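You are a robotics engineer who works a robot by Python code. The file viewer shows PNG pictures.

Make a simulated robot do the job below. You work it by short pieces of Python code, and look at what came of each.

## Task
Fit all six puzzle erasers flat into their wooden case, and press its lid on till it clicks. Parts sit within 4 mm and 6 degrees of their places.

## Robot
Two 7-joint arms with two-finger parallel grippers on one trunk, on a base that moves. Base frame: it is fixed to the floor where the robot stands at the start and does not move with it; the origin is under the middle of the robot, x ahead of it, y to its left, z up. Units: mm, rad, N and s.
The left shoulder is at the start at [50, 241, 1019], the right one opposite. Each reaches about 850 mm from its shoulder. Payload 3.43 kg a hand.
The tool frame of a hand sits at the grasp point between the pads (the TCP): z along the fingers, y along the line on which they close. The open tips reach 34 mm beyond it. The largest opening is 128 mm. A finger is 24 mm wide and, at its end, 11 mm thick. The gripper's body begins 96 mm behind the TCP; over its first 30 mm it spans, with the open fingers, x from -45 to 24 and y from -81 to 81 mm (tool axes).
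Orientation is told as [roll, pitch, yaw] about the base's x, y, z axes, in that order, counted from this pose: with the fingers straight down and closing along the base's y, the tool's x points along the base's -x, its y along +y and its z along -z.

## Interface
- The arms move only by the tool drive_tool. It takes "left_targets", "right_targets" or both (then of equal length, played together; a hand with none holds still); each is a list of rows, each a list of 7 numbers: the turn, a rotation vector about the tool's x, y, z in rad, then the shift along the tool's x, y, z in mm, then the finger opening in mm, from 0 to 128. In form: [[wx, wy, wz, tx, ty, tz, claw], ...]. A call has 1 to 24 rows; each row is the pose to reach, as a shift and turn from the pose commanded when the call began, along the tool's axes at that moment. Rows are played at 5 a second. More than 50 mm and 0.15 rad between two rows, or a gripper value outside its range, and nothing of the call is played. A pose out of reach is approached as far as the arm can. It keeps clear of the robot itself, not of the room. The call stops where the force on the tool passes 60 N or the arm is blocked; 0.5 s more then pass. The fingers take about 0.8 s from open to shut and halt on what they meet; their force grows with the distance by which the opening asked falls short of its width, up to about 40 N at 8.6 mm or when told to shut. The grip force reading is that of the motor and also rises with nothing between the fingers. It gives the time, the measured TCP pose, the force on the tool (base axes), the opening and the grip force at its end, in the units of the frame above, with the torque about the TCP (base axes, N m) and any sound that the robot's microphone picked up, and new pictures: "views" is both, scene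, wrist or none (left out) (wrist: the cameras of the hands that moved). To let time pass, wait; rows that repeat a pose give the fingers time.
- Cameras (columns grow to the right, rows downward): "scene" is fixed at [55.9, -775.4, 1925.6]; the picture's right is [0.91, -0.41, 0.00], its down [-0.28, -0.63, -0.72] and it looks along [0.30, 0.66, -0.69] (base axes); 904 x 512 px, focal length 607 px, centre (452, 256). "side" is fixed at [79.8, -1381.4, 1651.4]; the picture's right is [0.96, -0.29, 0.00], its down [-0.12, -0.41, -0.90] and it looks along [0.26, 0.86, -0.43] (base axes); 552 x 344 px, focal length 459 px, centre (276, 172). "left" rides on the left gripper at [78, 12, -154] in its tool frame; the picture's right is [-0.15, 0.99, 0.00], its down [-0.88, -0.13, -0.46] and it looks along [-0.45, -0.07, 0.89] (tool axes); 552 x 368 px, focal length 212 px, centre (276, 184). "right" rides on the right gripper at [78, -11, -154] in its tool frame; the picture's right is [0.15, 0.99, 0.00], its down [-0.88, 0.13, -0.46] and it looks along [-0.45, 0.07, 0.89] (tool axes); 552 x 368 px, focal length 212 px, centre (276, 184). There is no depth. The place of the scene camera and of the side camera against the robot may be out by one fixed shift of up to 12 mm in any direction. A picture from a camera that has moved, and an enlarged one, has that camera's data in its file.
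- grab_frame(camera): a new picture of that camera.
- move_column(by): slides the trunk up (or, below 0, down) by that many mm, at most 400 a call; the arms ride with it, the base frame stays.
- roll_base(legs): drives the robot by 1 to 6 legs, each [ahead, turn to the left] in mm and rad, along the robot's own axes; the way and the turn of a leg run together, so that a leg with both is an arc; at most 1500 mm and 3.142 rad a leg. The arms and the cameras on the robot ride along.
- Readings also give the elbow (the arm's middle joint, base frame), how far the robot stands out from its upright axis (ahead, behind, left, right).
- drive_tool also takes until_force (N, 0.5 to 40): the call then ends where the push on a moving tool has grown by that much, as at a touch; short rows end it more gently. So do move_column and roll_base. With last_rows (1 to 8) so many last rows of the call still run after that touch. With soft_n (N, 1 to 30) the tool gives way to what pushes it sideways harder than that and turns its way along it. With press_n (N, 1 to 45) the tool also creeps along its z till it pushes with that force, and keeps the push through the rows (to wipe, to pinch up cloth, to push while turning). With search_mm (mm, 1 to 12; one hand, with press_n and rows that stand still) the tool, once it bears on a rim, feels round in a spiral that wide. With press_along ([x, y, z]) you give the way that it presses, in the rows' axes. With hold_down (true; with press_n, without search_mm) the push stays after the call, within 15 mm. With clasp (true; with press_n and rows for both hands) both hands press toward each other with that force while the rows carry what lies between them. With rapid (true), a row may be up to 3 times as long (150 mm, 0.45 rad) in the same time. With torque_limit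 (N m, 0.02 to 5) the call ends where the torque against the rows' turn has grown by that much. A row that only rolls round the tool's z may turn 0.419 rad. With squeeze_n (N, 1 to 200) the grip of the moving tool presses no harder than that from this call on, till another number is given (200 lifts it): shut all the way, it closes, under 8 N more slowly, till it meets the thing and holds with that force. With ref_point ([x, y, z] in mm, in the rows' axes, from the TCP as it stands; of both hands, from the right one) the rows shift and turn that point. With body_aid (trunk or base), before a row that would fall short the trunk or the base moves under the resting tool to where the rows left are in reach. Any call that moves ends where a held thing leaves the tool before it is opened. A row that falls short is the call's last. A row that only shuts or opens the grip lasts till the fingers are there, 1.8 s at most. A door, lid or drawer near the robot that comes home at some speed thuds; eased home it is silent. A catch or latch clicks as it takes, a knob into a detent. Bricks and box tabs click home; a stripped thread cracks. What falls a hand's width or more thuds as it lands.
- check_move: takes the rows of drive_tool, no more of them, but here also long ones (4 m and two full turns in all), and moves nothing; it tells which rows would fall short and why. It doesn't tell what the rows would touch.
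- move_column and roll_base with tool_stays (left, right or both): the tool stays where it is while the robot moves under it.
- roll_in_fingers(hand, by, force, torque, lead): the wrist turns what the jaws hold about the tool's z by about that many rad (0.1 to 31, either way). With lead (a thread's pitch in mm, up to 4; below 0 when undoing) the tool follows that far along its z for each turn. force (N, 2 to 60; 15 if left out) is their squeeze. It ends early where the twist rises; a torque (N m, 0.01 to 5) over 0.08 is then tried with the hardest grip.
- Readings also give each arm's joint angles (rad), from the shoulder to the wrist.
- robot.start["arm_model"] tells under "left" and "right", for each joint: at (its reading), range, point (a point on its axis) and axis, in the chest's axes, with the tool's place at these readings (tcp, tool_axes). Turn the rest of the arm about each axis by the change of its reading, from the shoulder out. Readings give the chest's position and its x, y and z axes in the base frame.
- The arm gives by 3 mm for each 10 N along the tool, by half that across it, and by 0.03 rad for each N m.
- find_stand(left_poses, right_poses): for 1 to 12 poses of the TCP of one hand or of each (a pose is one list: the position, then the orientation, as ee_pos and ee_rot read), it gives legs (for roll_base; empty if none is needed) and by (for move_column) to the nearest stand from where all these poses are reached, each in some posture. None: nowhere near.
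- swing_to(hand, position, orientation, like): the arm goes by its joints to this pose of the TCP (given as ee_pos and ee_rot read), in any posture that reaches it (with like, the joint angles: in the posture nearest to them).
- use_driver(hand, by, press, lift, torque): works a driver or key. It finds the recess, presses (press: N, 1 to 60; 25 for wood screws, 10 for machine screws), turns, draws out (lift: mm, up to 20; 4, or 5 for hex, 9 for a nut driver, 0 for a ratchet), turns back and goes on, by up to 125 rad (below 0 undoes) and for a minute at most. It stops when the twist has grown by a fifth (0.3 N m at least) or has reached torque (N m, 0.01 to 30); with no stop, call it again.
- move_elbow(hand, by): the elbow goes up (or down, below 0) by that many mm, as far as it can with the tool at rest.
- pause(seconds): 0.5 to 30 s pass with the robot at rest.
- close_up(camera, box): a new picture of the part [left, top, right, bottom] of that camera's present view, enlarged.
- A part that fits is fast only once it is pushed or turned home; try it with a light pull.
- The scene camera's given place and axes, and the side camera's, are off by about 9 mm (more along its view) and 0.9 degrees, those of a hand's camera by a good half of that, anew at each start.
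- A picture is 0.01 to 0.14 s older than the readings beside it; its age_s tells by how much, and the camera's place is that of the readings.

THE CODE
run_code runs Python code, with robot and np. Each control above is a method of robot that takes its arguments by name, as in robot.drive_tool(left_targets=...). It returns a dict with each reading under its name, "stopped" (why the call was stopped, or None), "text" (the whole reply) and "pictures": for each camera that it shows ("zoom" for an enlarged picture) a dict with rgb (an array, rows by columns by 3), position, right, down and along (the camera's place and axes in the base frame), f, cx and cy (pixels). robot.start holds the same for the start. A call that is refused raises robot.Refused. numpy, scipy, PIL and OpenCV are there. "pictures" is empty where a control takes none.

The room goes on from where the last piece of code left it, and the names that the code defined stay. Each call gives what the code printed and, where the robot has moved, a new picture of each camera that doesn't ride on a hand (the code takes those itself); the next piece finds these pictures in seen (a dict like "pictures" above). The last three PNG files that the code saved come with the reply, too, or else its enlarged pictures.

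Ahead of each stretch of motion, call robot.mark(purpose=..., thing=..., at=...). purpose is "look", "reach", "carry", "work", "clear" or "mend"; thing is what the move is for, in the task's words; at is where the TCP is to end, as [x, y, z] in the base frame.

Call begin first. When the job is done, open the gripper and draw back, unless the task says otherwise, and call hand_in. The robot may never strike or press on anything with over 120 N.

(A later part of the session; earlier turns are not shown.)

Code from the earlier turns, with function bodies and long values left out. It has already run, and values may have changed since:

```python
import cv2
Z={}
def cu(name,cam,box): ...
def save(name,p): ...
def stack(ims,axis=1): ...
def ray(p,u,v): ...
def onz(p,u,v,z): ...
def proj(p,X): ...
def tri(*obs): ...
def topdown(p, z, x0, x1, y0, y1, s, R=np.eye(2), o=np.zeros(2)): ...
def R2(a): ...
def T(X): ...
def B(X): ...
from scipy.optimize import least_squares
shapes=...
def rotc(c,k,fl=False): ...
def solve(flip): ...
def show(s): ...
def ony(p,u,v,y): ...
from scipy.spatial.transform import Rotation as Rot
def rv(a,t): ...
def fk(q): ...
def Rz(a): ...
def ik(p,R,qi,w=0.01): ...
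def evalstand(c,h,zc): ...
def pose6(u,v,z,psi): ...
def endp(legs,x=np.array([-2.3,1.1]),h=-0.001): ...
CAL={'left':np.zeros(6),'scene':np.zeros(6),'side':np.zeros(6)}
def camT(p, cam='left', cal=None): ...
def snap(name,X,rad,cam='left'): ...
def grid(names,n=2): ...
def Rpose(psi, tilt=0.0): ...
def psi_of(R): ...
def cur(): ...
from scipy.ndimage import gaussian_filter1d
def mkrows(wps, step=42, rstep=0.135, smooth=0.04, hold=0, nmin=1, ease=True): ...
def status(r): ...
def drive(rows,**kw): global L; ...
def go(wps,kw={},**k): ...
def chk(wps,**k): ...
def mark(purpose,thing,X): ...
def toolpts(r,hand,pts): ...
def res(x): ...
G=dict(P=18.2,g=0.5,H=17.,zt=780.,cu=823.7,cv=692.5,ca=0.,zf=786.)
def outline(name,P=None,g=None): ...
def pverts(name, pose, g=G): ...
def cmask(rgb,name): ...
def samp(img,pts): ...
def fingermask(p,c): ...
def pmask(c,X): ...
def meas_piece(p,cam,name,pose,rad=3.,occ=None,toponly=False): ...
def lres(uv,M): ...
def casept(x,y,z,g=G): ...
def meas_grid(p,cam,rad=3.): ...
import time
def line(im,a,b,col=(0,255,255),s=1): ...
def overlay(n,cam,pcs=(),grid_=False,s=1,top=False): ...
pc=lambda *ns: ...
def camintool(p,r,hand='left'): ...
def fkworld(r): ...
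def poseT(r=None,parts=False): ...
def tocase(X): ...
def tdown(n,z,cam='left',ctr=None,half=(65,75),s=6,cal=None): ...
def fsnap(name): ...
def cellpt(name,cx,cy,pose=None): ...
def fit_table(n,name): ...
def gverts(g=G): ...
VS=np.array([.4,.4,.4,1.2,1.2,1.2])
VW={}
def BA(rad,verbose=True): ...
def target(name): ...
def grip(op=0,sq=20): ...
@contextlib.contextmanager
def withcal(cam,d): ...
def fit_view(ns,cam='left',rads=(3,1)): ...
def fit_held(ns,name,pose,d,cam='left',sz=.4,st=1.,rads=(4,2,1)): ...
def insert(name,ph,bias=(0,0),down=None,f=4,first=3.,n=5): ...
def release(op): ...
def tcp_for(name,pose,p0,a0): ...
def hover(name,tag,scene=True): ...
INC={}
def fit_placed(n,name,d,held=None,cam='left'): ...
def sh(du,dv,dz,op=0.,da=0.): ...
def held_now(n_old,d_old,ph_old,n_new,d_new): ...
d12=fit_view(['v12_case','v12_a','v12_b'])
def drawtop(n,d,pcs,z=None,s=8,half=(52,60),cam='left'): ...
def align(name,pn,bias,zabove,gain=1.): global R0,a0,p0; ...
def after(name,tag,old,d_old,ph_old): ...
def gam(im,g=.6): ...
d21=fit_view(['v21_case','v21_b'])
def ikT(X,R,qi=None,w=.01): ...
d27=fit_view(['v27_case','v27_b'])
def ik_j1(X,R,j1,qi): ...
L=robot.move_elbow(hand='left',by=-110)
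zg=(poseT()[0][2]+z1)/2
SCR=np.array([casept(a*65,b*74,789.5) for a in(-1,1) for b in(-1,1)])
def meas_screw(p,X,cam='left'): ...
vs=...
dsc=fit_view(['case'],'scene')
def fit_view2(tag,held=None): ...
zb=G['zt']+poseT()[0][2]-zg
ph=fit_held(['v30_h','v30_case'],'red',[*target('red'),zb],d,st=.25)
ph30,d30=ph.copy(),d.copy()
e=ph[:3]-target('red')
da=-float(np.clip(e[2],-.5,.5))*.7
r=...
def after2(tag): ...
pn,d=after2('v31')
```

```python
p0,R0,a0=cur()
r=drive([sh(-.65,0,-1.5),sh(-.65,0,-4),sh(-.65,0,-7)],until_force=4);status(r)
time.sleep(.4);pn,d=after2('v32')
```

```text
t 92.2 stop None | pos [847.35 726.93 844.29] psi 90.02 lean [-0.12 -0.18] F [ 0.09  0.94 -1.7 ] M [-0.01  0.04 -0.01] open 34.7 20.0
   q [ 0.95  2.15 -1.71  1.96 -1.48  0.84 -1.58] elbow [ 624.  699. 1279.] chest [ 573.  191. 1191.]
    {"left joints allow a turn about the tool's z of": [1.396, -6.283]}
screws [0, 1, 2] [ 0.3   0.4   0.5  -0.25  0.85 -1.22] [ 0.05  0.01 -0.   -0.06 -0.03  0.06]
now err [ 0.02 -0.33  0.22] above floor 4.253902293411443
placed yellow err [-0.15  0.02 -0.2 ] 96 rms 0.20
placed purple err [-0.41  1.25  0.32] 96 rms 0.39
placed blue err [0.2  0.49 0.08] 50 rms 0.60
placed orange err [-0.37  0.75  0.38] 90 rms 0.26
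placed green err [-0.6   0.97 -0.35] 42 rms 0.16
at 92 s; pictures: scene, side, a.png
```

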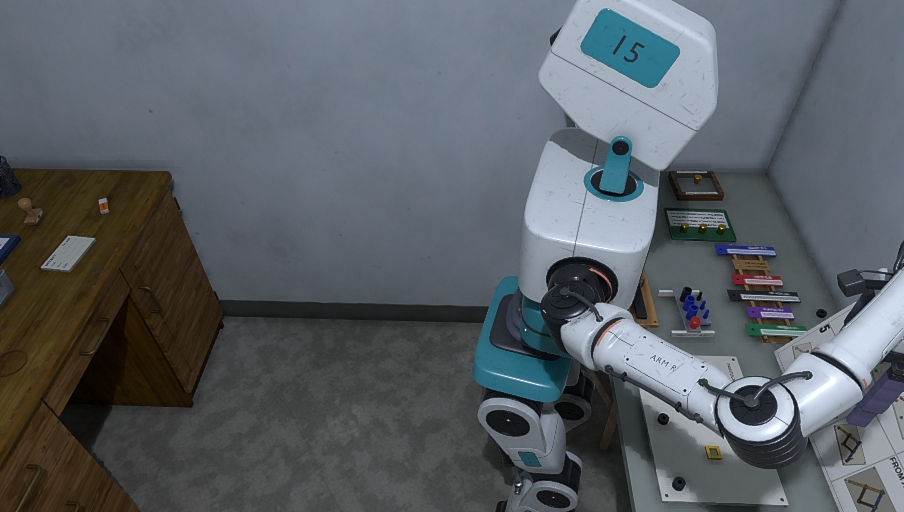

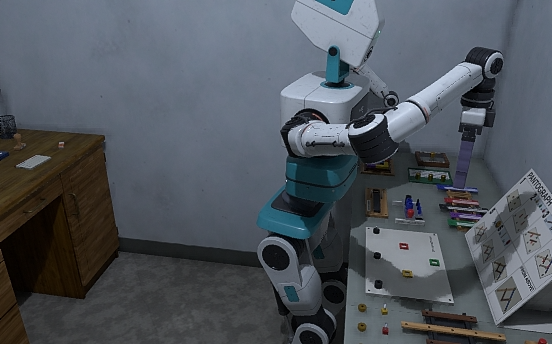

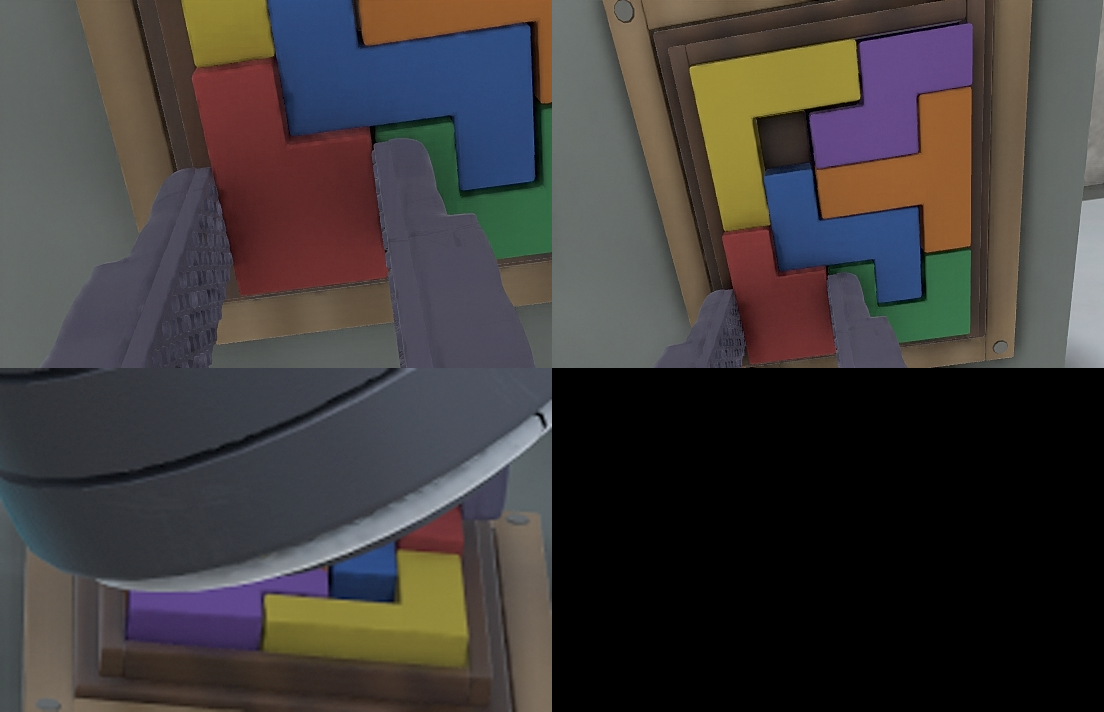

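```python
p0,R0,a0=cur()
mark('clear','red puzzle eraser',p0+[0,0,50])
drive([sh(0,.3,0,46)])
mark('reach','lid',(1069,801,842))
go([(p0[0],p0[1],p0[2]+25,a0,46),(p0[0]+25,p0[1]+15,p0[2]+60,a0,60)],step=28)
time.sleep(.5)
snap('v33_case',[G['cu'],G['cv'],G['zf']+5],[50,58]);snap('v33_all',[G['cu'],G['cv'],G['zf']],[72,82]);snap('sd_h',[G['cu'],G['cv'],805],52,'side');snap('v33_lid',[1069,801,800],[70,80])
d33=fit_view2('v33')
for k in shapes: INC[k]=fit_placed('v33_case',k,d33)
snap('sc_lid',[1069,801,800],[66,76],'scene');snap('sd_lid',[1069,801,800],[70,80],'side');snap('sd_knob',[1069,801,815],[20,20],'side')
save('a',drawtop('v33_case',d33,[(k,target(k),(255,255,255)) for k in shapes]));save('b',gam(grid(['v33_case','v33_all','v33_lid','sd_h']),.75))
save('c',gam(stack([Z['sc_lid']['rgb'],grid(['sd_lid','sd_knob'])],0),.75))
```

```text
t 94.2 stop None | pos [871.66 740.4  903.97] psi 90.11 lean [0.26 0.11] F [-0.98  0.4   0.3 ] M [-0.    0.03  0.02] open 59.7 0.0
   q [ 0.98  2.2  -1.53  1.92 -1.37  1.04 -1.66] elbow [ 610.  701. 1285.] chest [ 573.  189. 1194.]
    {"left joints allow a turn about the tool's z of": [1.222, -6.283]}
screws [0, 1, 2, 3] [ 0.57  0.53 -0.12 -0.95  2.29 -1.77] [ 0.04  0.02  0.03 -0.08 -0.05  0.04 -0.    0.04]
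placed blue err [0.02 0.37 0.38] 91 rms 0.31
placed green err [-0.6   1.06 -0.17] 59 rms 0.20
placed red err [-0.46 -0.23 -0.83] 57 rms 0.40
placed orange err [-0.38  0.67  0.23] 92 rms 0.21
placed yellow err [-0.33  0.05  0.13] 97 rms 0.14
placed purple err [-0.49  1.23  0.11] 89 rms 0.38
at 94 s; pictures: scene, side, a.png, b.png, c.png
```

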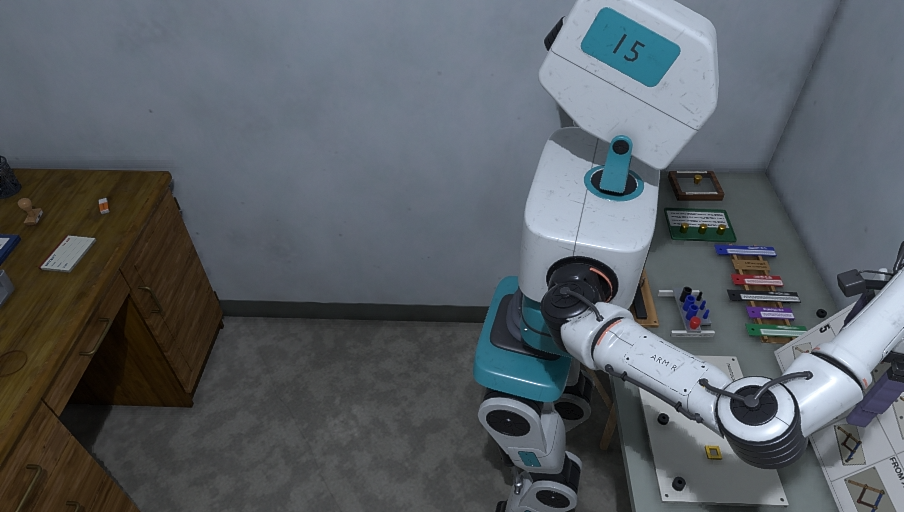

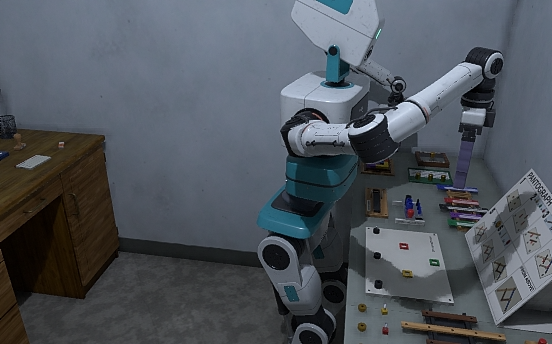

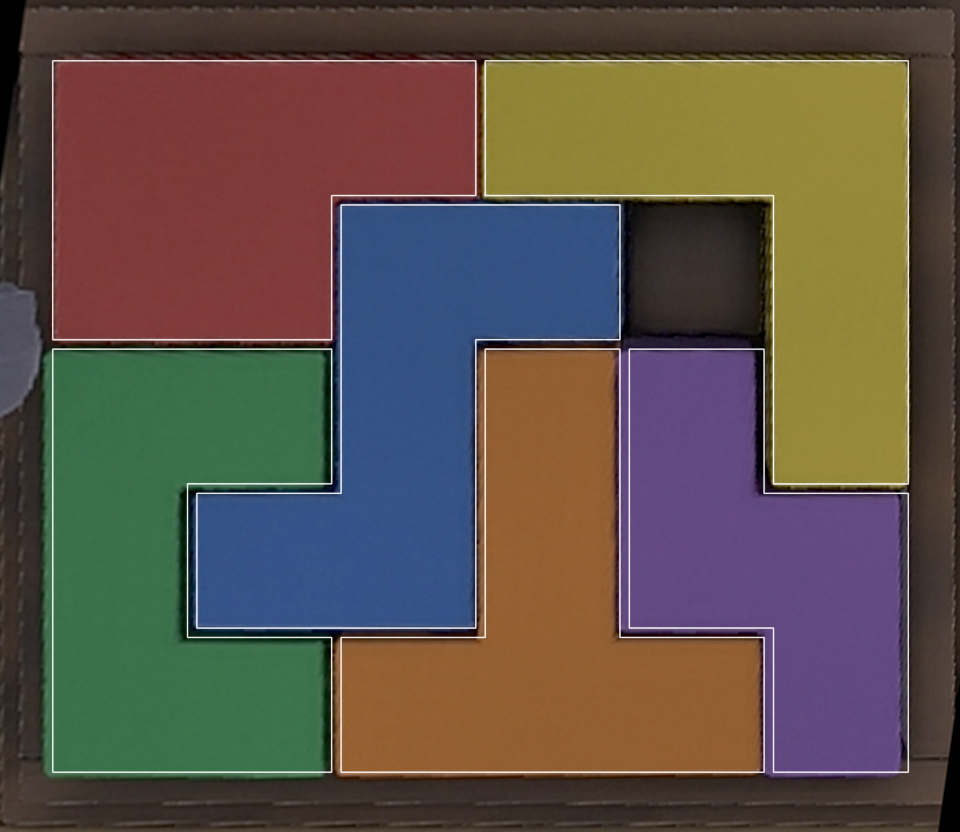

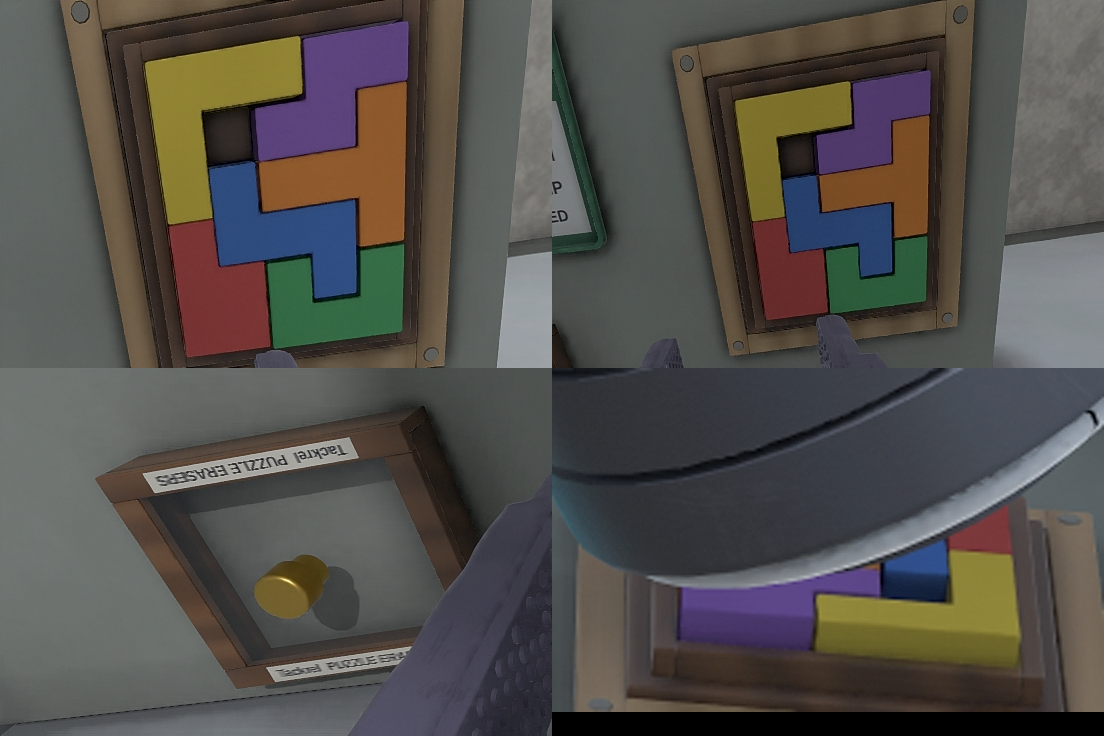

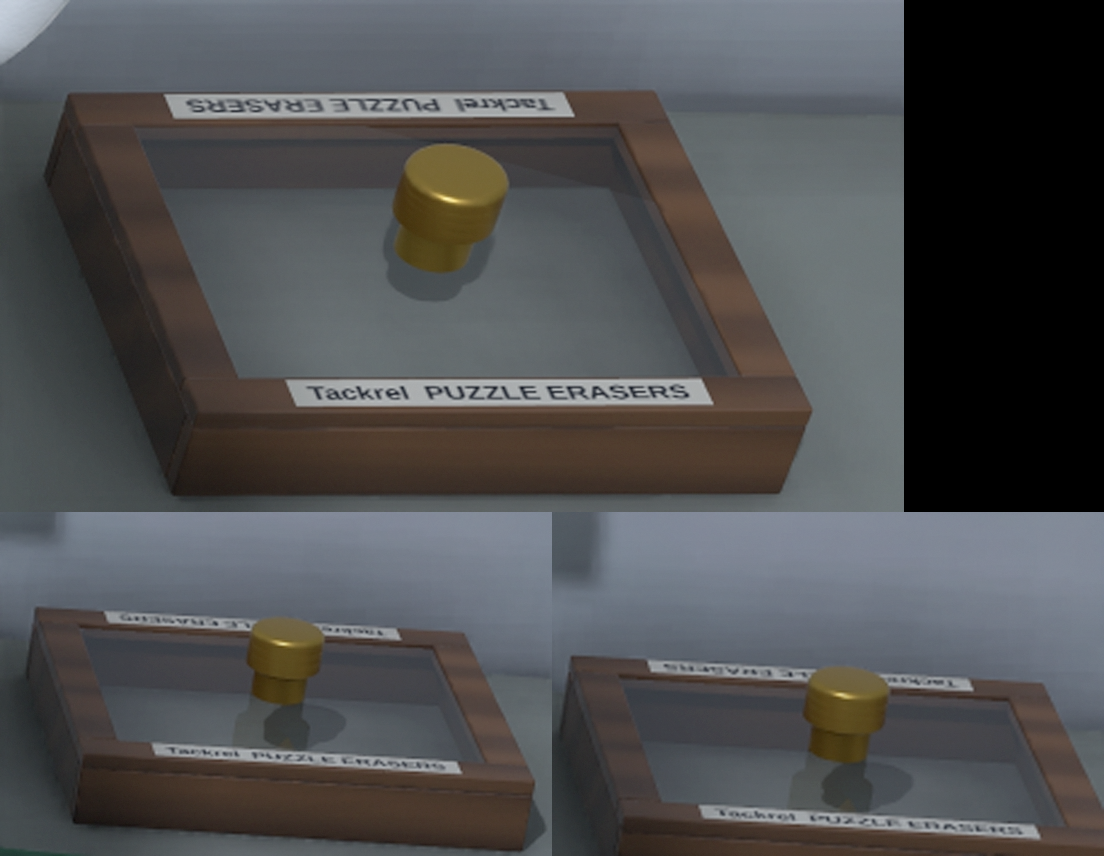

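```python
LO=[('sc_lid','scene',0,[((-1,1,1),(68,93)),((1,1,1),(656,90)),((1,-1,1),(812,410)),((-1,-1,1),(198,413)),((-1,-1,0),(173,495)),((1,-1,0),(780,492)),((-1,1,0),(46,178)),('k',(457,173))]),
('v33_lid','left',d33,[((-1,-1,1),(402,52)),((1,-1,1),(96,111)),((1,1,1),(236,320)),((-1,-1,0),(423,37)),('k',(283,228))]),
('v0_lid','left',VW['v0'],[((-1,-1,1),(240,144)),((-1,1,1),(438,65)),((1,1,1),(428,261)),((1,-1,1),(248,325)),((-1,-1,0),(215,143)),((1,-1,0),(226,316)),('k',(366,208))]),
('v13_lid','left',VW['v13'],[((-1,-1,1),(88,200)),((1,-1,1),(423,131))]),
('v12_lid','left',d12,[((-1,-1,1),(145,295)),((-1,-1,0),(108,291))])]
def lidpt(x,c):
    if c=='k': return np.r_[x[:2],G['zt']+x[6]]
    return np.r_[x[:2]+R2(np.radians(x[2]))@[c[0]*x[3]/2,c[1]*x[4]/2],G['zt']+c[2]*x[5]]
def f(x):
    o=[]
    for j,(n,cam,dd,pts) in enumerate(LO):
        k=camT(Z[n],cam,CAL[cam]+dd);off=np.r_[x[7+2*j:9+2*j],0];o+=list(off[:2]*.3)
        for c,uv in pts:
            P=lidpt(x,c)+off;o+=list((proj(k,P)[0]-uv)*((P-k['position'])@k['along'])/k['f'])
    return np.array(o)
s_=least_squares(f,np.r_[1069,801,0,115,130,22,40,np.zeros(10)]);LID=s_.x[:7];print(s_.x,np.sqrt(np.mean(s_.fun**2)))
c=camT(Z['case'],'scene',CAL['scene']+dsc)
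print('wall outer',[tocase(onz(c,*uv,G['zf']+8.3))[:2] for uv in[(207,64),(591,71),(671,364),(268,360)]])
for h in(-1,0,1): print('base outer',h,[tocase(onz(c,*uv,G['zf']+h))[:2] for uv in[(178,77),(604,84),(694,404),(241,396)]],'wall foot',tocase(onz(c,460,383,G['zf']+h))[:2])
c=camT(Z['sc_lid'],'scene');print('knob dia',np.linalg.norm(onz(c,405,172,G['zt']+LID[6])-onz(c,509,176,G['zt']+LID[6])),'inner',[onz(c,*uv,G['zt']) for uv in[(300,188),(612,188),(693,372)]])
```

```text
[1064.27  798.99    1.94  132.51  114.13   22.71   43.23    0.12    0.28   -0.36   -0.49   -0.08   -0.07   -0.08   -0.07    0.4     0.35] 0.5164307795918783
wall outer [array([-51.77,  60.35]), array([51.35, 60.27]), array([ 51.32, -59.82]), array([-51.94, -61.31])]
base outer -1 [array([-57.39,  66.16]), array([57.77, 66.43]), array([ 58.27, -64.65]), array([-57.83, -64.98])] wall foot [ -0.6 -58.2]
base outer 0 [array([-57.7 ,  64.91]), array([57.35, 65.18]), array([ 57.85, -65.79]), array([-58.14, -66.12])] wall foot [ -0.97 -59.35]
base outer 1 [array([-58.02,  63.66]), array([56.93, 63.92]), array([ 57.44, -66.92]), array([-58.46, -67.26])] wall foot [ -1.33 -60.5 ]
knob dia 22.371833505809676 inner [array([1053.31,  850.71,  781.25]), array([1123.98,  852.64,  781.25]), array([1124.47,  785.87,  781.25])]
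at 94 s; pictures: none, as the robot has not moved
```

```python
psi=90+LID[2];ZL=G['zt']+26+34
w=[(LID[0],LID[1],ZL+50,psi,46),(LID[0],LID[1],ZL,psi,42)]
ck=robot.check_move(left_targets=mkrows(w,step=26))['text'];print(ck)
if 'every row' in ck:
    mark('reach','lid',(*LID[:2],ZL));go(w,step=26)
```

```text
every row is in reach
t 96.9 stop None | pos [1064.2   801.22  841.4 ] psi 91.87 lean [-0.15 -0.25] F [-0.45  0.45 -0.4 ] M [-0.02 -0.02 -0.01] open 42.7 0.1
   q [ 0.9   1.48 -1.25  0.97 -1.42  1.25 -1.83] elbow [ 797.  701. 1171.] chest [ 573.  189. 1194.]
    {"left joints allow a turn about the tool's z of": [1.047, -4.712]}
at 97 s; pictures: scene, side
```

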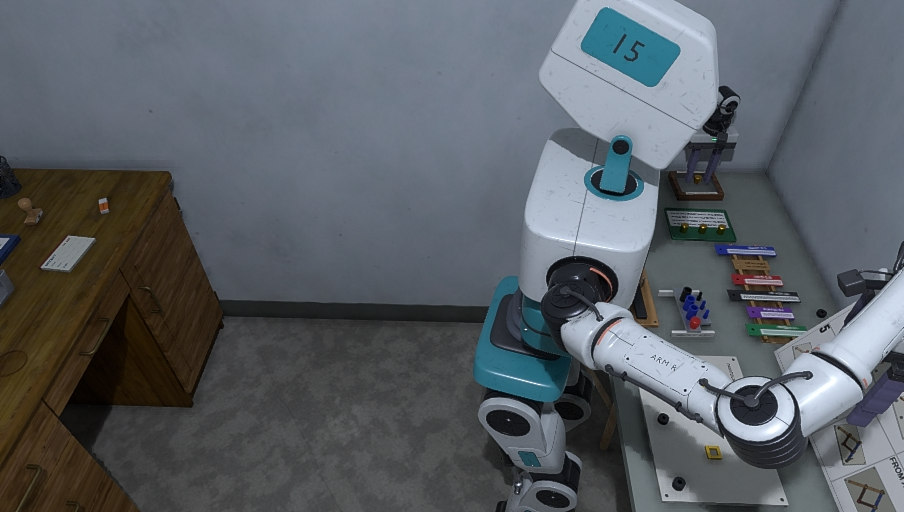

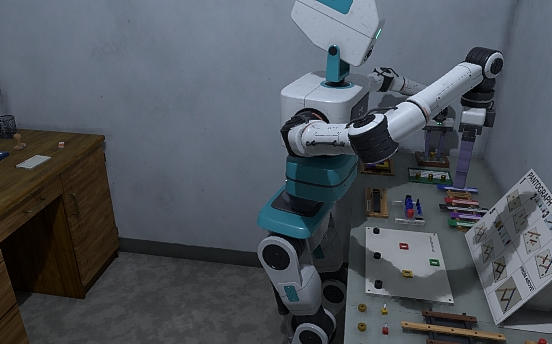

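```python
snap('v34_lid',[*LID[:2],800],[72,64]);snap('v34_k',[*LID[:2],815],25);snap('sc_k',[*LID[:2],815],35,'scene');snap('sd_k',[*LID[:2],815],35,'side')
def lverts(pose,dims=None):
    a,b,h=LID[3:6] if dims is None else dims
    V=np.array([[-1,-1],[1,-1],[1,1],[-1,1]])*[a/2,b/2];X=np.r_[np.c_[V,np.zeros(4)],np.c_[V,np.full(4,-h)]]@Rz(np.radians(pose[2])).T
    if len(pose)>4: X=X@Rot.from_rotvec(np.radians([pose[4],pose[5],0])).as_matrix().T
    return X+[pose[0],pose[1],pose[3]+h]
def lover(n,pose,d=0,s=2,cam='left'):
    c=camT(Z[n],cam,CAL[cam]+d);im=gam(cv2.resize(c['rgb'],None,fx=s,fy=s,interpolation=cv2.INTER_CUBIC),.75);uv=proj(c,lverts(pose))
    for i in range(4): line(im,uv[i],uv[(i+1)%4],s=s);line(im,uv[4+i],uv[4+(i+1)%4],(0,255,0),s)
    return im
save('a',lover('v34_lid',[*LID[:3],G['zt']]));save('b',stack([grid(['v34_k','sd_k']),Z['sc_k']['rgb']],0))
print(cur()[0][:2]-LID[:2])
```

```text
[-0.07  2.23]
at 97 s; pictures: a.png, b.png
```

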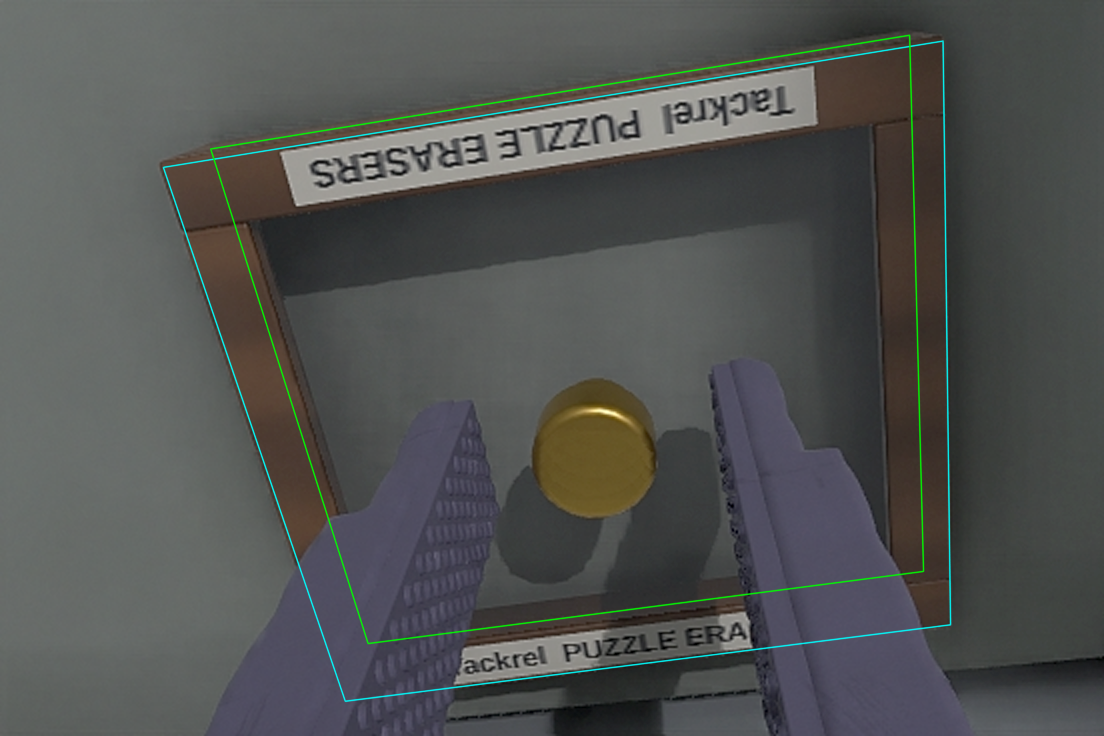

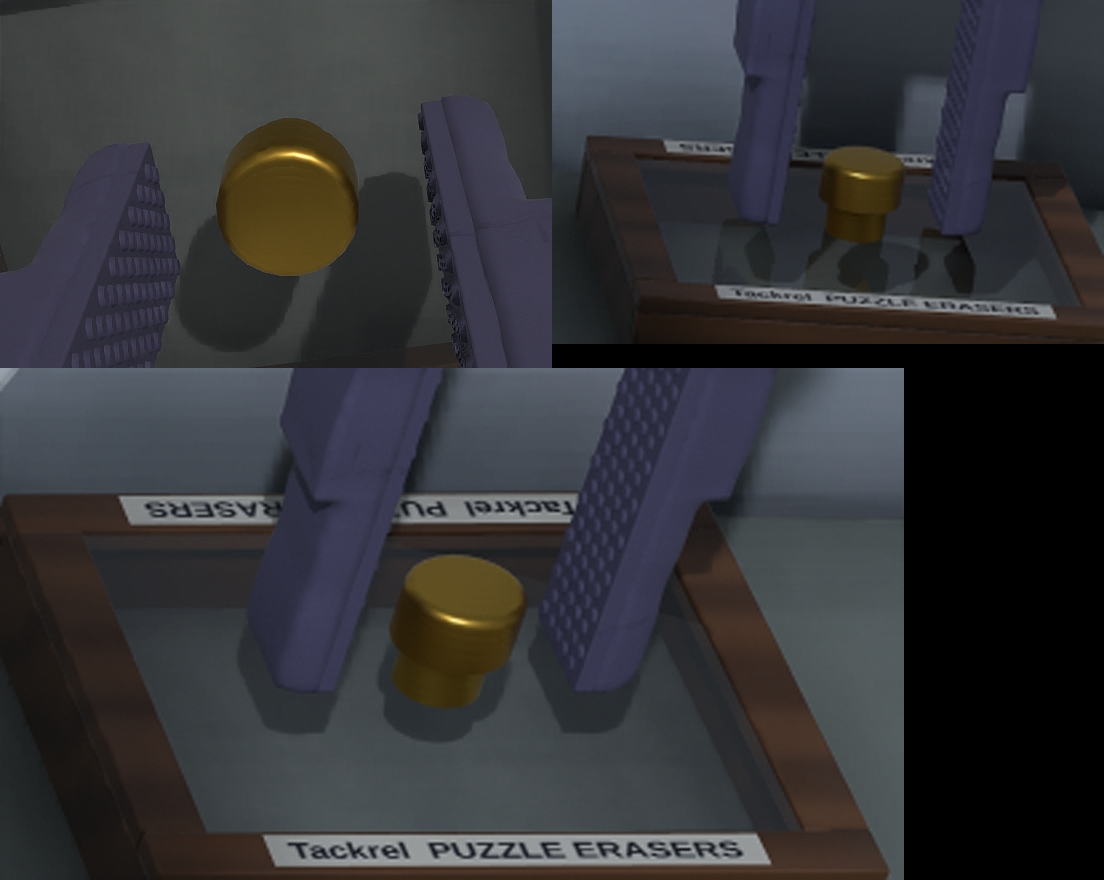

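```python
z1=poseT()[0][2]
r=drive([[0,0,0,2.4,0,0,34],[0,0,0,2.4,0,0,0]],squeeze_n=200);status(r)
time.sleep(.3)
zg=(poseT()[0][2]+z1)/2;p0,R0,a0=cur()
snap('v35_lid',[*LID[:2],800],[72,64])
at=a0+(90+G['ca']-LID[2]);tg=np.array([G['cu'],G['cv']])
w=[(p0[0],p0[1]-2,zg+45,a0,0),(p0[0]-45,p0[1]-30,zg+58,a0+8,0),(*tg,zg+62,at,0),(*tg,zg+28,at,0)]
rows=mkrows(w,step=26,rstep=.12,smooth=.03);ck=robot.check_move(left_targets=rows)['text'];print(len(rows),ck)
if 17<L['left_opening']<24 and 'every row' in ck:
    mark('carry','lid',(*tg,zg+12));go(w,step=26,rstep=.12,smooth=.03)
```

```text
t 97.8 stop None | pos [1063.07  799.11  841.25] psi 92.02 lean [-0.09  0.15] F [0.04 0.13 0.8 ] M [ 0.14 -0.01  0.03] open 20.8 40.0
   q [ 0.9   1.48 -1.25  0.97 -1.42  1.25 -1.83] elbow [ 797.  701. 1171.] chest [ 573.  189. 1194.]
    {"left joints allow a turn about the tool's z of": [1.047, -4.712]}
18 every row is in reach
t 101.9 stop None | pos [821.62 691.89 870.07] psi 180.13 lean [ 0.12 -0.21] F [-0.85  0.58 -0.9 ] M [ 0.   -0.01  0.  ] open 20.8 40.0
   q [ 0.89  2.28 -1.66  2.15 -1.51  0.83  0.08] elbow [ 599.  689. 1307.] chest [ 573.  189. 1194.]
    {"left joints allow a turn about the tool's z of": [2.967, -2.967]}
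at 102 s; pictures: scene, side, 532_zoom.png
```

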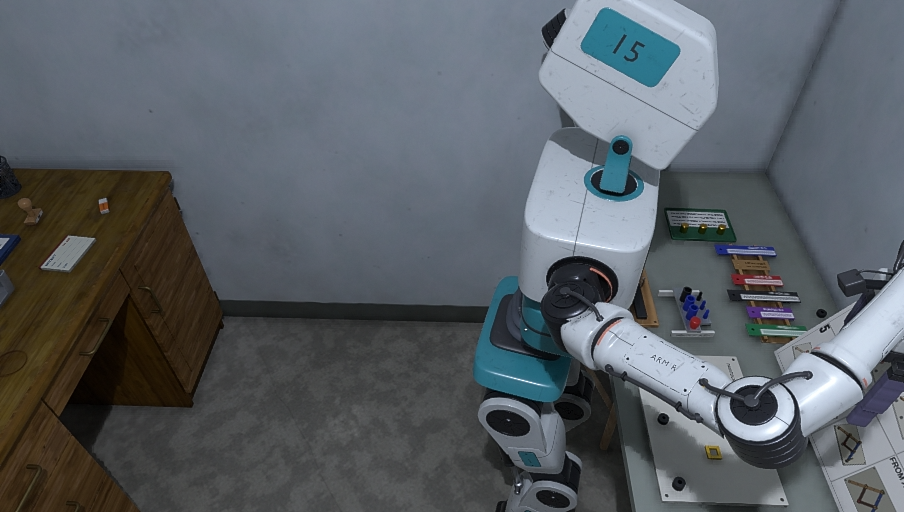

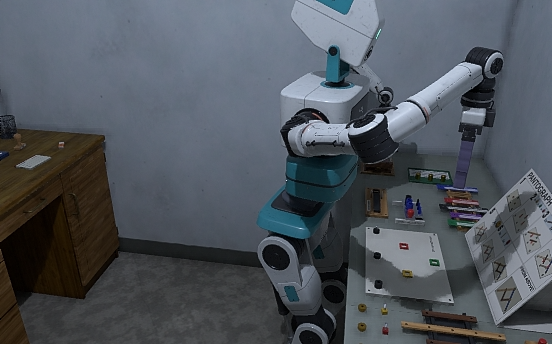

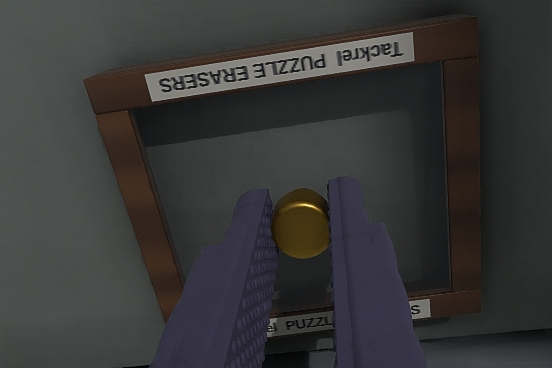

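```python
zb=G['zt']+poseT()[0][2]-zg
snap('v36_all',[G['cu'],G['cv'],815],[70,80]);snap('sd_h',[G['cu'],G['cv'],805],60,'side')
p0,R0,a0=cur()
save('a',lover('v36_all',[*p0[:2],90+G['ca'],zb]));save('b',gam(grid(['v36_all_full','sd_h','v35_lid']),.75))
```

```text
at 102 s; pictures: a.png, b.png
```

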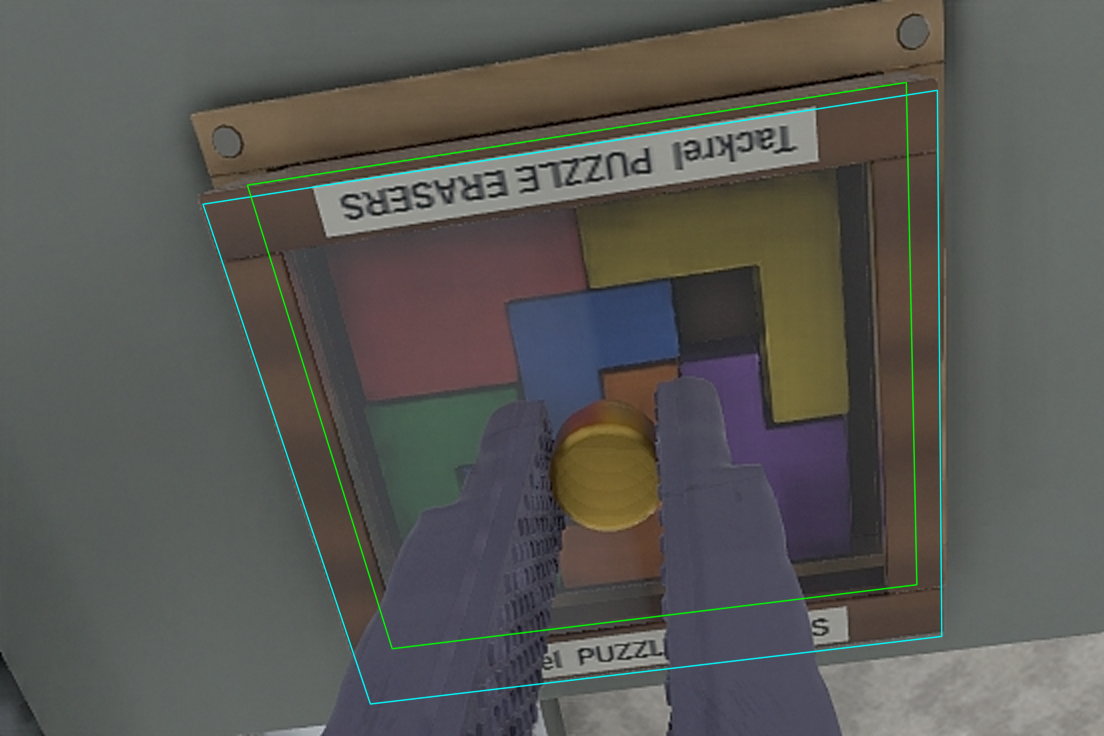

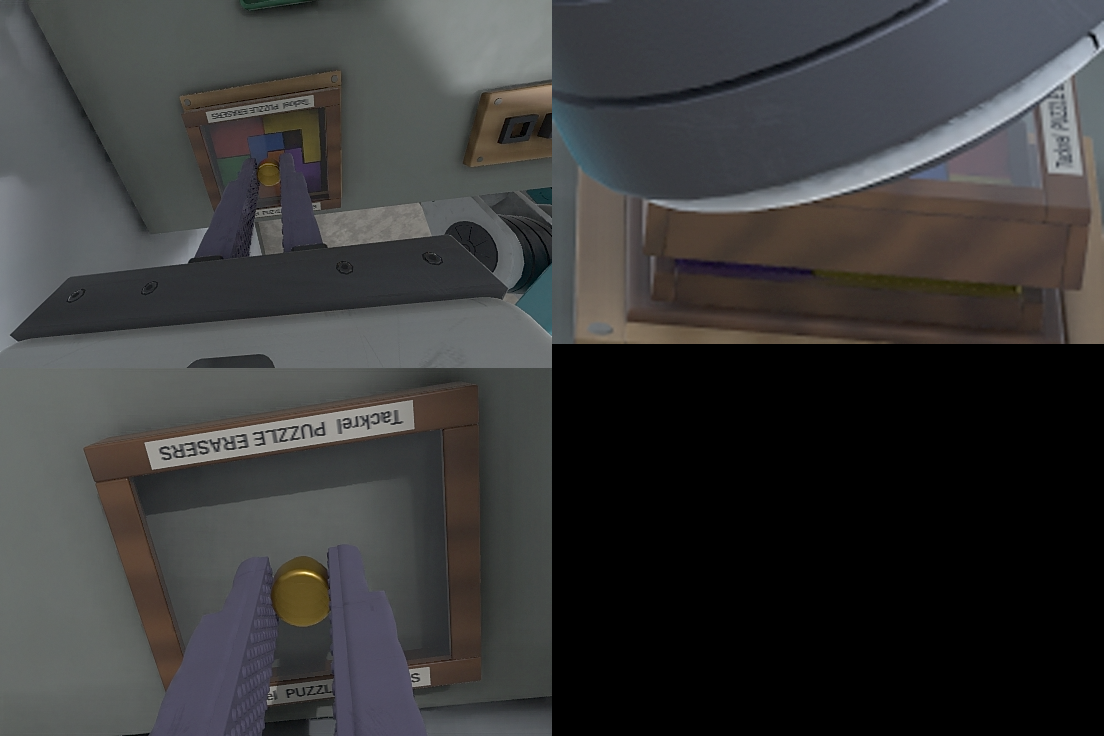

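```python
LD=np.array([132.5,114.1,44.,45.8,55.6]) # length,width,label half length,label inner,label outer
def lfeat(pose,ld):
    a,b,l,i_,o_=ld
    V=np.array([[-a/2,-b/2],[a/2,-b/2],[a/2,b/2],[-a/2,b/2],[-l,-o_],[l,-o_],[l,-i_],[-l,-i_],[-l,i_],[l,i_],[l,o_],[-l,o_]])
    X=np.c_[V,np.zeros(12)]@Rz(np.radians(pose[2])).T@Rot.from_rotvec(np.radians([pose[4],pose[5],0])).as_matrix().T
    return X+[pose[0],pose[1],pose[3]+LID[5]]
LE=[(1,2),(2,3),(3,0),(4,5),(5,6),(6,7),(7,4),(8,9),(9,10),(11,8)]
def meas_edges(p,X,edges,rad,d=0):
    c=camT(p,'left',CAL['left']+d);uv=proj(c,X);img=p['rgb'].astype(np.float32);Hh,W=img.shape[:2];fm=cv2.dilate(fingermask(p,camT(p)),np.ones((9,9),np.uint8));out=[]
    for a,b in edges:
        l=np.linalg.norm(X[b]-X[a]);t=uv[b]-uv[a];t/=np.linalg.norm(t);no=np.array([t[1],-t[0]]);ctr=uv[a//4*4:a//4*4+4].mean(0)
        if no@(uv[a]-ctr)<0: no=-no
        for s_ in np.arange(1.5,l-1,1.5 if l<20 else 3):
            Q=X[a]+(X[b]-X[a])*s_/l;q=proj(c,Q)[0];sc=c['f']/((Q-c['position'])@c['along'])
            if not(10<q[0]<W-10 and 10<q[1]<Hh-10) or fm[int(q[1]),int(q[0])]: continue
            ts=np.arange(-rad*sc-3,rad*sc+3,.2);pr=samp(img,(q+ts[:,None]*no)[None])[0]
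            y=pr[:,2] if a>=4 else (pr[:,0]-pr[:,2])
            g_=-gaussian_filter1d(y,4,order=1);k=15+np.argmax(g_[15:-15])
            if g_[k]>(3 if a>=4 else 1.): out.append((a,b,*(q+ts[k]*no),sc))
    return np.array(out).reshape(-1,5)
for n in('v34_lid','v35_lid'):
    x=np.r_[LID[:3],LD]
    for rad in(3.5,1.5,.7):
        M=meas_edges(Z[n],lfeat([*x[:3],G['zt'],0,0],x[3:]),LE,rad);c=camT(Z[n])
        s_=least_squares(lambda x:lres(proj(c,lfeat([*x[:3],G['zt'],0,0],x[3:])),M),x,loss='cauchy',f_scale=.15);x=s_.x
    print(n,x,len(M),np.median(np.abs(s_.fun)),Z[n]['pose'][0],[(e,round(float(np.median(s_.fun[(M[:,0]==e[0])])),2)) for e in LE if (M[:,0]==e[0]).any()]);LD=x[3:]
def fit_lid(tag,guess):
    zb=G['zt']+poseT()[0][2]-zg;ns=[tag+'_all'];snap(ns[0],[G['cu'],G['cv'],815],[70,80])
    for i,(a,b) in enumerate([(40,40),(40,-40),(-40,-40),(-40,20)]): snap(tag+'_q%d'%i,casept(a,b,zb+22),30);ns.append(tag+'_q%d'%i)
    d=fit_view2(tag);x=np.r_[guess[:3],zb,0,0]
    for rad in(2.5,1.2,.6):
        Ms=[meas_edges(Z[n],lfeat(x,LD),LE,rad,d) for n in ns];cs=[camT(Z[n],'left',CAL['left']+d) for n in ns]
        s_=least_squares(lambda x:np.concatenate([lres(proj(c,lfeat(x,LD)),M) for c,M in zip(cs,Ms)]),x,loss='cauchy',f_scale=.15);x=s_.x
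    Ma=np.concatenate(Ms)
    print('lid',x,'z by arm',zb,'err',x[:3]-[G['cu'],G['cv'],90+G['ca']],'above floor',x[3]-G['zf'],len(Ma),np.median(np.abs(s_.fun)),[(e,round(float(np.median(s_.fun[(Ma[:,0]==e[0])])),2)) for e in LE if (Ma[:,0]==e[0]).any()])
    snap('sd_h',[G['cu'],G['cv']-30,800],[62,45],'side')
    save('a',stack([lover(ns[0],x,d),gam(Z['sd_h']['rgb'],.75)],0));return x,d
xl,d=fit_lid('v36',[p0[0]+1.6,p0[1],90])
```

```text
v34_lid [ 1064.68   798.94     1.88 -7775.93 -5571.28    45.43    47.26    56.43] 88 0.02818548307896946 [1064.2   801.22  841.4 ] [((4, 5), -0.01), ((5, 6), -0.03), ((6, 7), -0.01), ((7, 4), 0.01), ((8, 9), 0.01)]
v35_lid [ 1062.57   798.49     2.06 47001.8  36477.18    45.38    47.07    56.22] 82 0.03332455789544343 [1063.07  799.11  841.25] [((4, 5), 0.0), ((5, 6), 0.01), ((6, 7), 0.02), ((7, 4), -0.02), ((8, 9), -0.02), ((11, 8), 0.04)]
screws [2, 3] [-0.35  0.31  0.53 -1.05 -0.2  -1.26] [-0.04 -0.02  0.02  0.03]
lid [822.12 692.46  90.08 810.03   0.42   0.48] z by arm 809.9992135147796 err [ 1.87 -1.43  0.18] above floor 17.046235741273676 185 0.02745782340170086 [((4, 5), 0.01), ((5, 6), 0.0), ((6, 7), 0.01), ((7, 4), -0.01), ((8, 9), 0.03), ((11, 8), -0.0)]
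at 102 s; pictures: a.png
```

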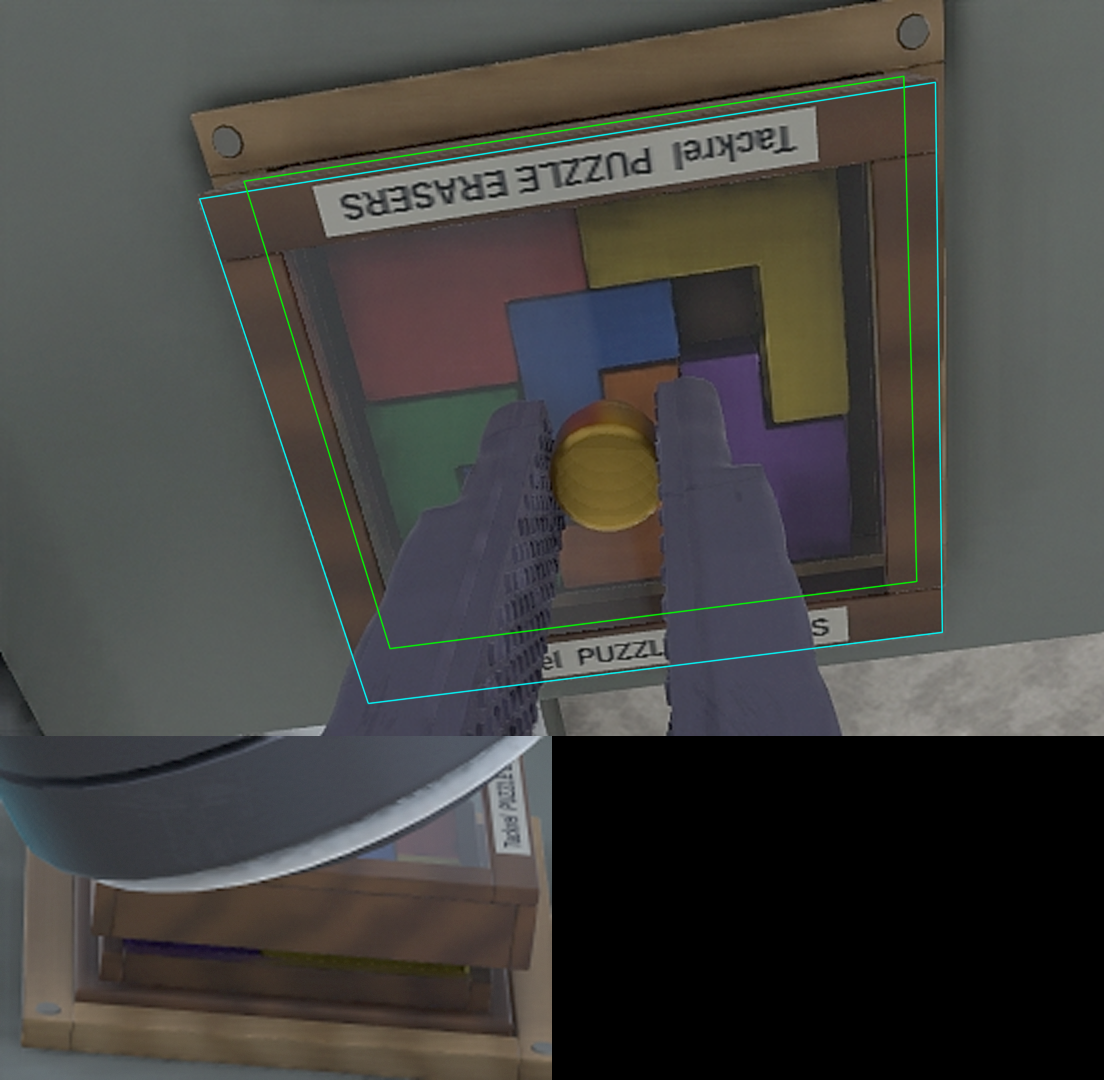

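```python
LD[:2]=LID[3:5]
def lid_rows(xl,zs,tiltgain=1.,op=0.):
    p0,R0,a0=cur();w_=-np.radians([xl[4]*tiltgain,xl[5]*tiltgain,xl[2]-90-G['ca']]);Rr=Rot.from_rotvec(w_).as_matrix()
    b=lverts(xl)[4:].mean(0);bn=p0+Rr@(b-p0);xy=np.array([G['cu'],G['cv']])-bn[:2];print('shift',xy,np.degrees(w_))
    return [[*map(float,R0.T@w_),*map(float,R0.T@np.r_[xy,G['zf']+z-b[2]]),op] for z in zs]
r=drive(lid_rows(xl,[15,12.7,10.5]),until_force=4);status(r)
```

```text
shift [-2.19  1.7 ] [-0.42 -0.48 -0.18]
t 103.0 stop None | pos [819.3  693.92 862.  ] psi 180.02 lean [-0.35  0.38] F [ 0.13 -0.72 -0.6 ] M [ 0.02 -0.02  0.  ] open 20.8 40.2
   q [ 0.89  2.27 -1.69  2.13 -1.51  0.79  0.06] elbow [ 599.  688. 1305.] chest [ 573.  189. 1194.]
    {"left joints allow a turn about the tool's z of": [2.967, -2.967]}
at 103 s; pictures: scene, side
```

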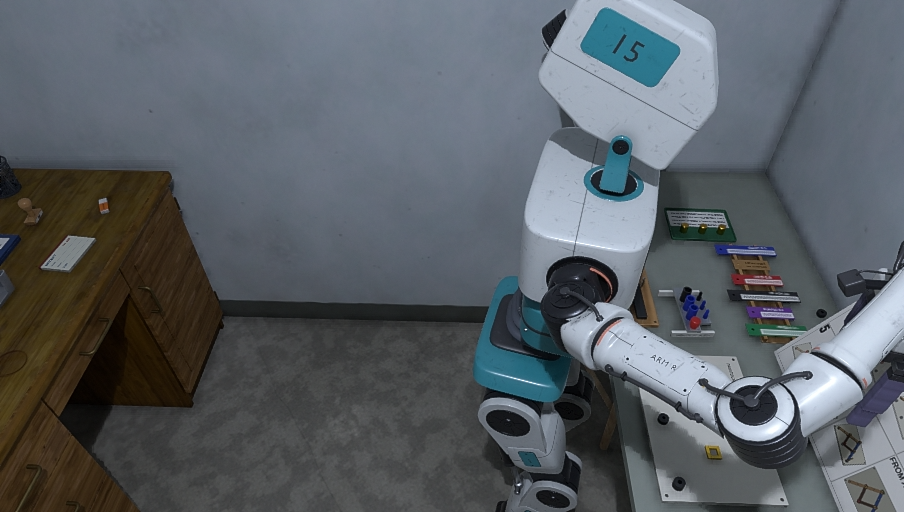

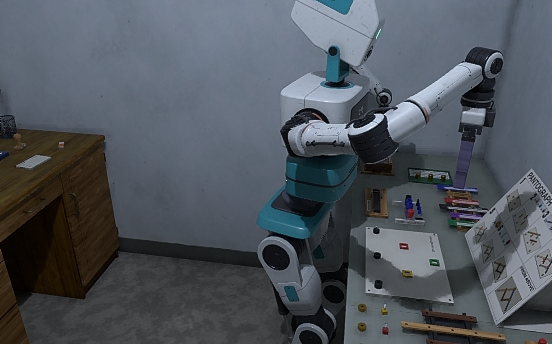

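```python
xl,d=fit_lid('v37',[G['cu'],G['cv'],90+G['ca']])
```

```text
screws [2, 3] [-0.61  0.38  0.61 -1.21 -0.77 -1.3 ] [-0.04 -0.01  0.02  0.03]
lid [819.83 694.22  90.08 802.22  -0.1   -0.22] z by arm 801.924151751262 err [-0.41  0.33  0.18] above floor 9.23367284925439 256 0.028843769285646376 [((1, 2), -0.03), ((2, 3), 0.01), ((3, 0), -0.21), ((4, 5), 0.01), ((5, 6), 0.1), ((6, 7), 0.0), ((7, 4), 0.02), ((8, 9), 0.02), ((11, 8), 0.07)]
at 103 s; pictures: a.png
```

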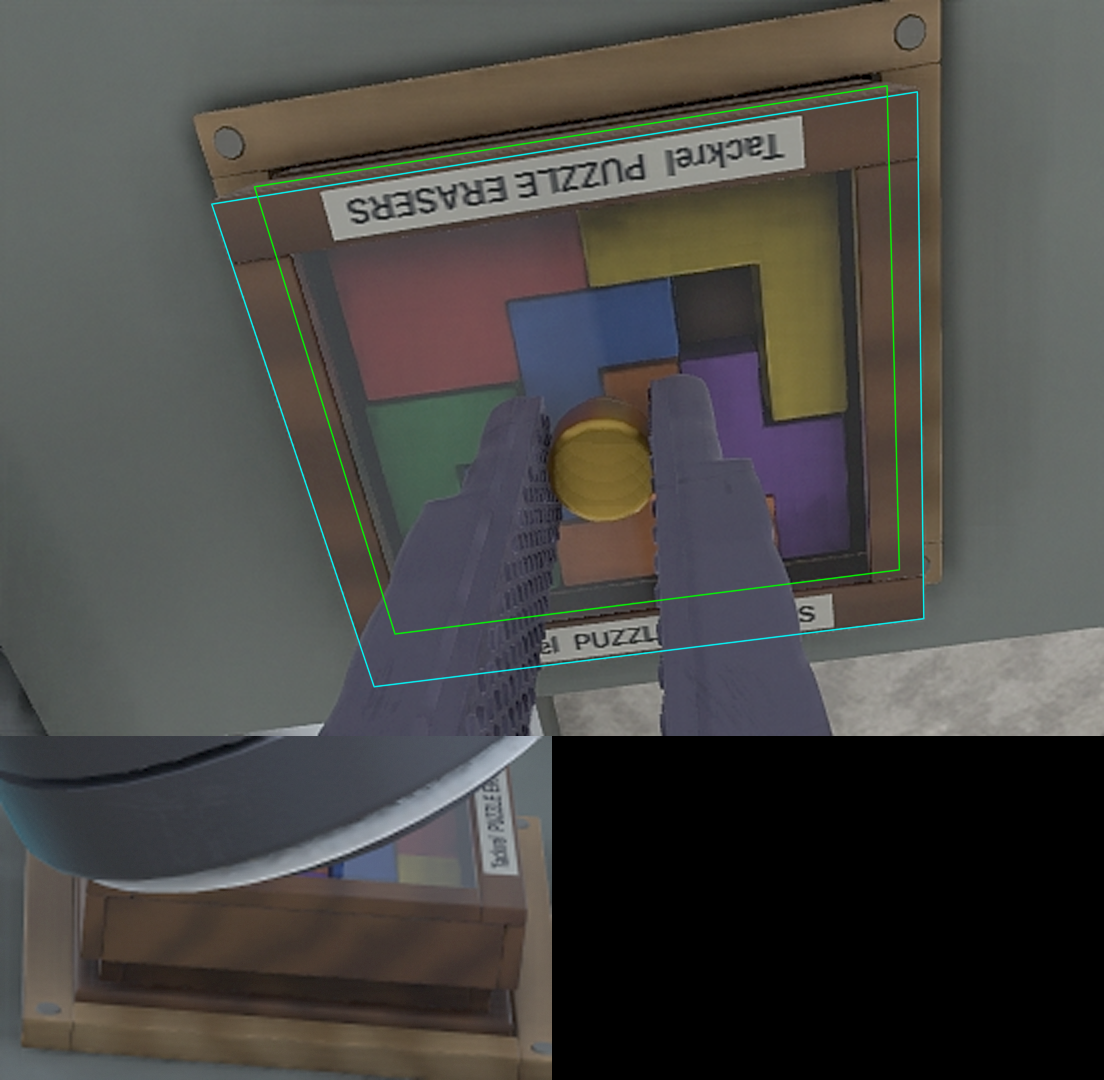

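```python
mark('work','lid',(G['cu'],G['cv'],zg+11.7))
r=drive(lid_rows(xl,[8.5,6.5,4.5,2.5,.5,-1],tiltgain=0),until_force=6);status(r)
print('lid bottom above floor',G['zt']+poseT()[0][2]-zg-G['zf']);print([l for l in r['text'].splitlines() if 'sound' in l or 'click' in l or 'heard' in l])
```

```text
shift [ 0.32 -0.29] [ 0.    0.   -0.18]
t 104.9 stop stopped in row 6 (left hand): the force on the tool changed by as much as was asked; the commanded pose now lies on the row's line, as far along as the tool got | pos [819.7  693.28 854.21] psi 179.65 lean [-0.17  0.21] F [-0.67 -0.22  0.4 ] M [ 0.05 -0.01 -0.01] open 20.8 40.1
   q [ 0.89  2.25 -1.71  2.13 -1.54  0.77  0.07] elbow [ 610.  691. 1306.] chest [ 573.  191. 1193.]
    {"left joints allow a turn about the tool's z of": [2.967, -2.967], 'stopped in row 6 (left hand)': "the force on the tool changed by as much as was asked; the commanded pose now lies on the row's line, as far along as the tool got"}
lid bottom above floor 1.1507488554033216
[]
at 105 s; pictures: scene, side
```

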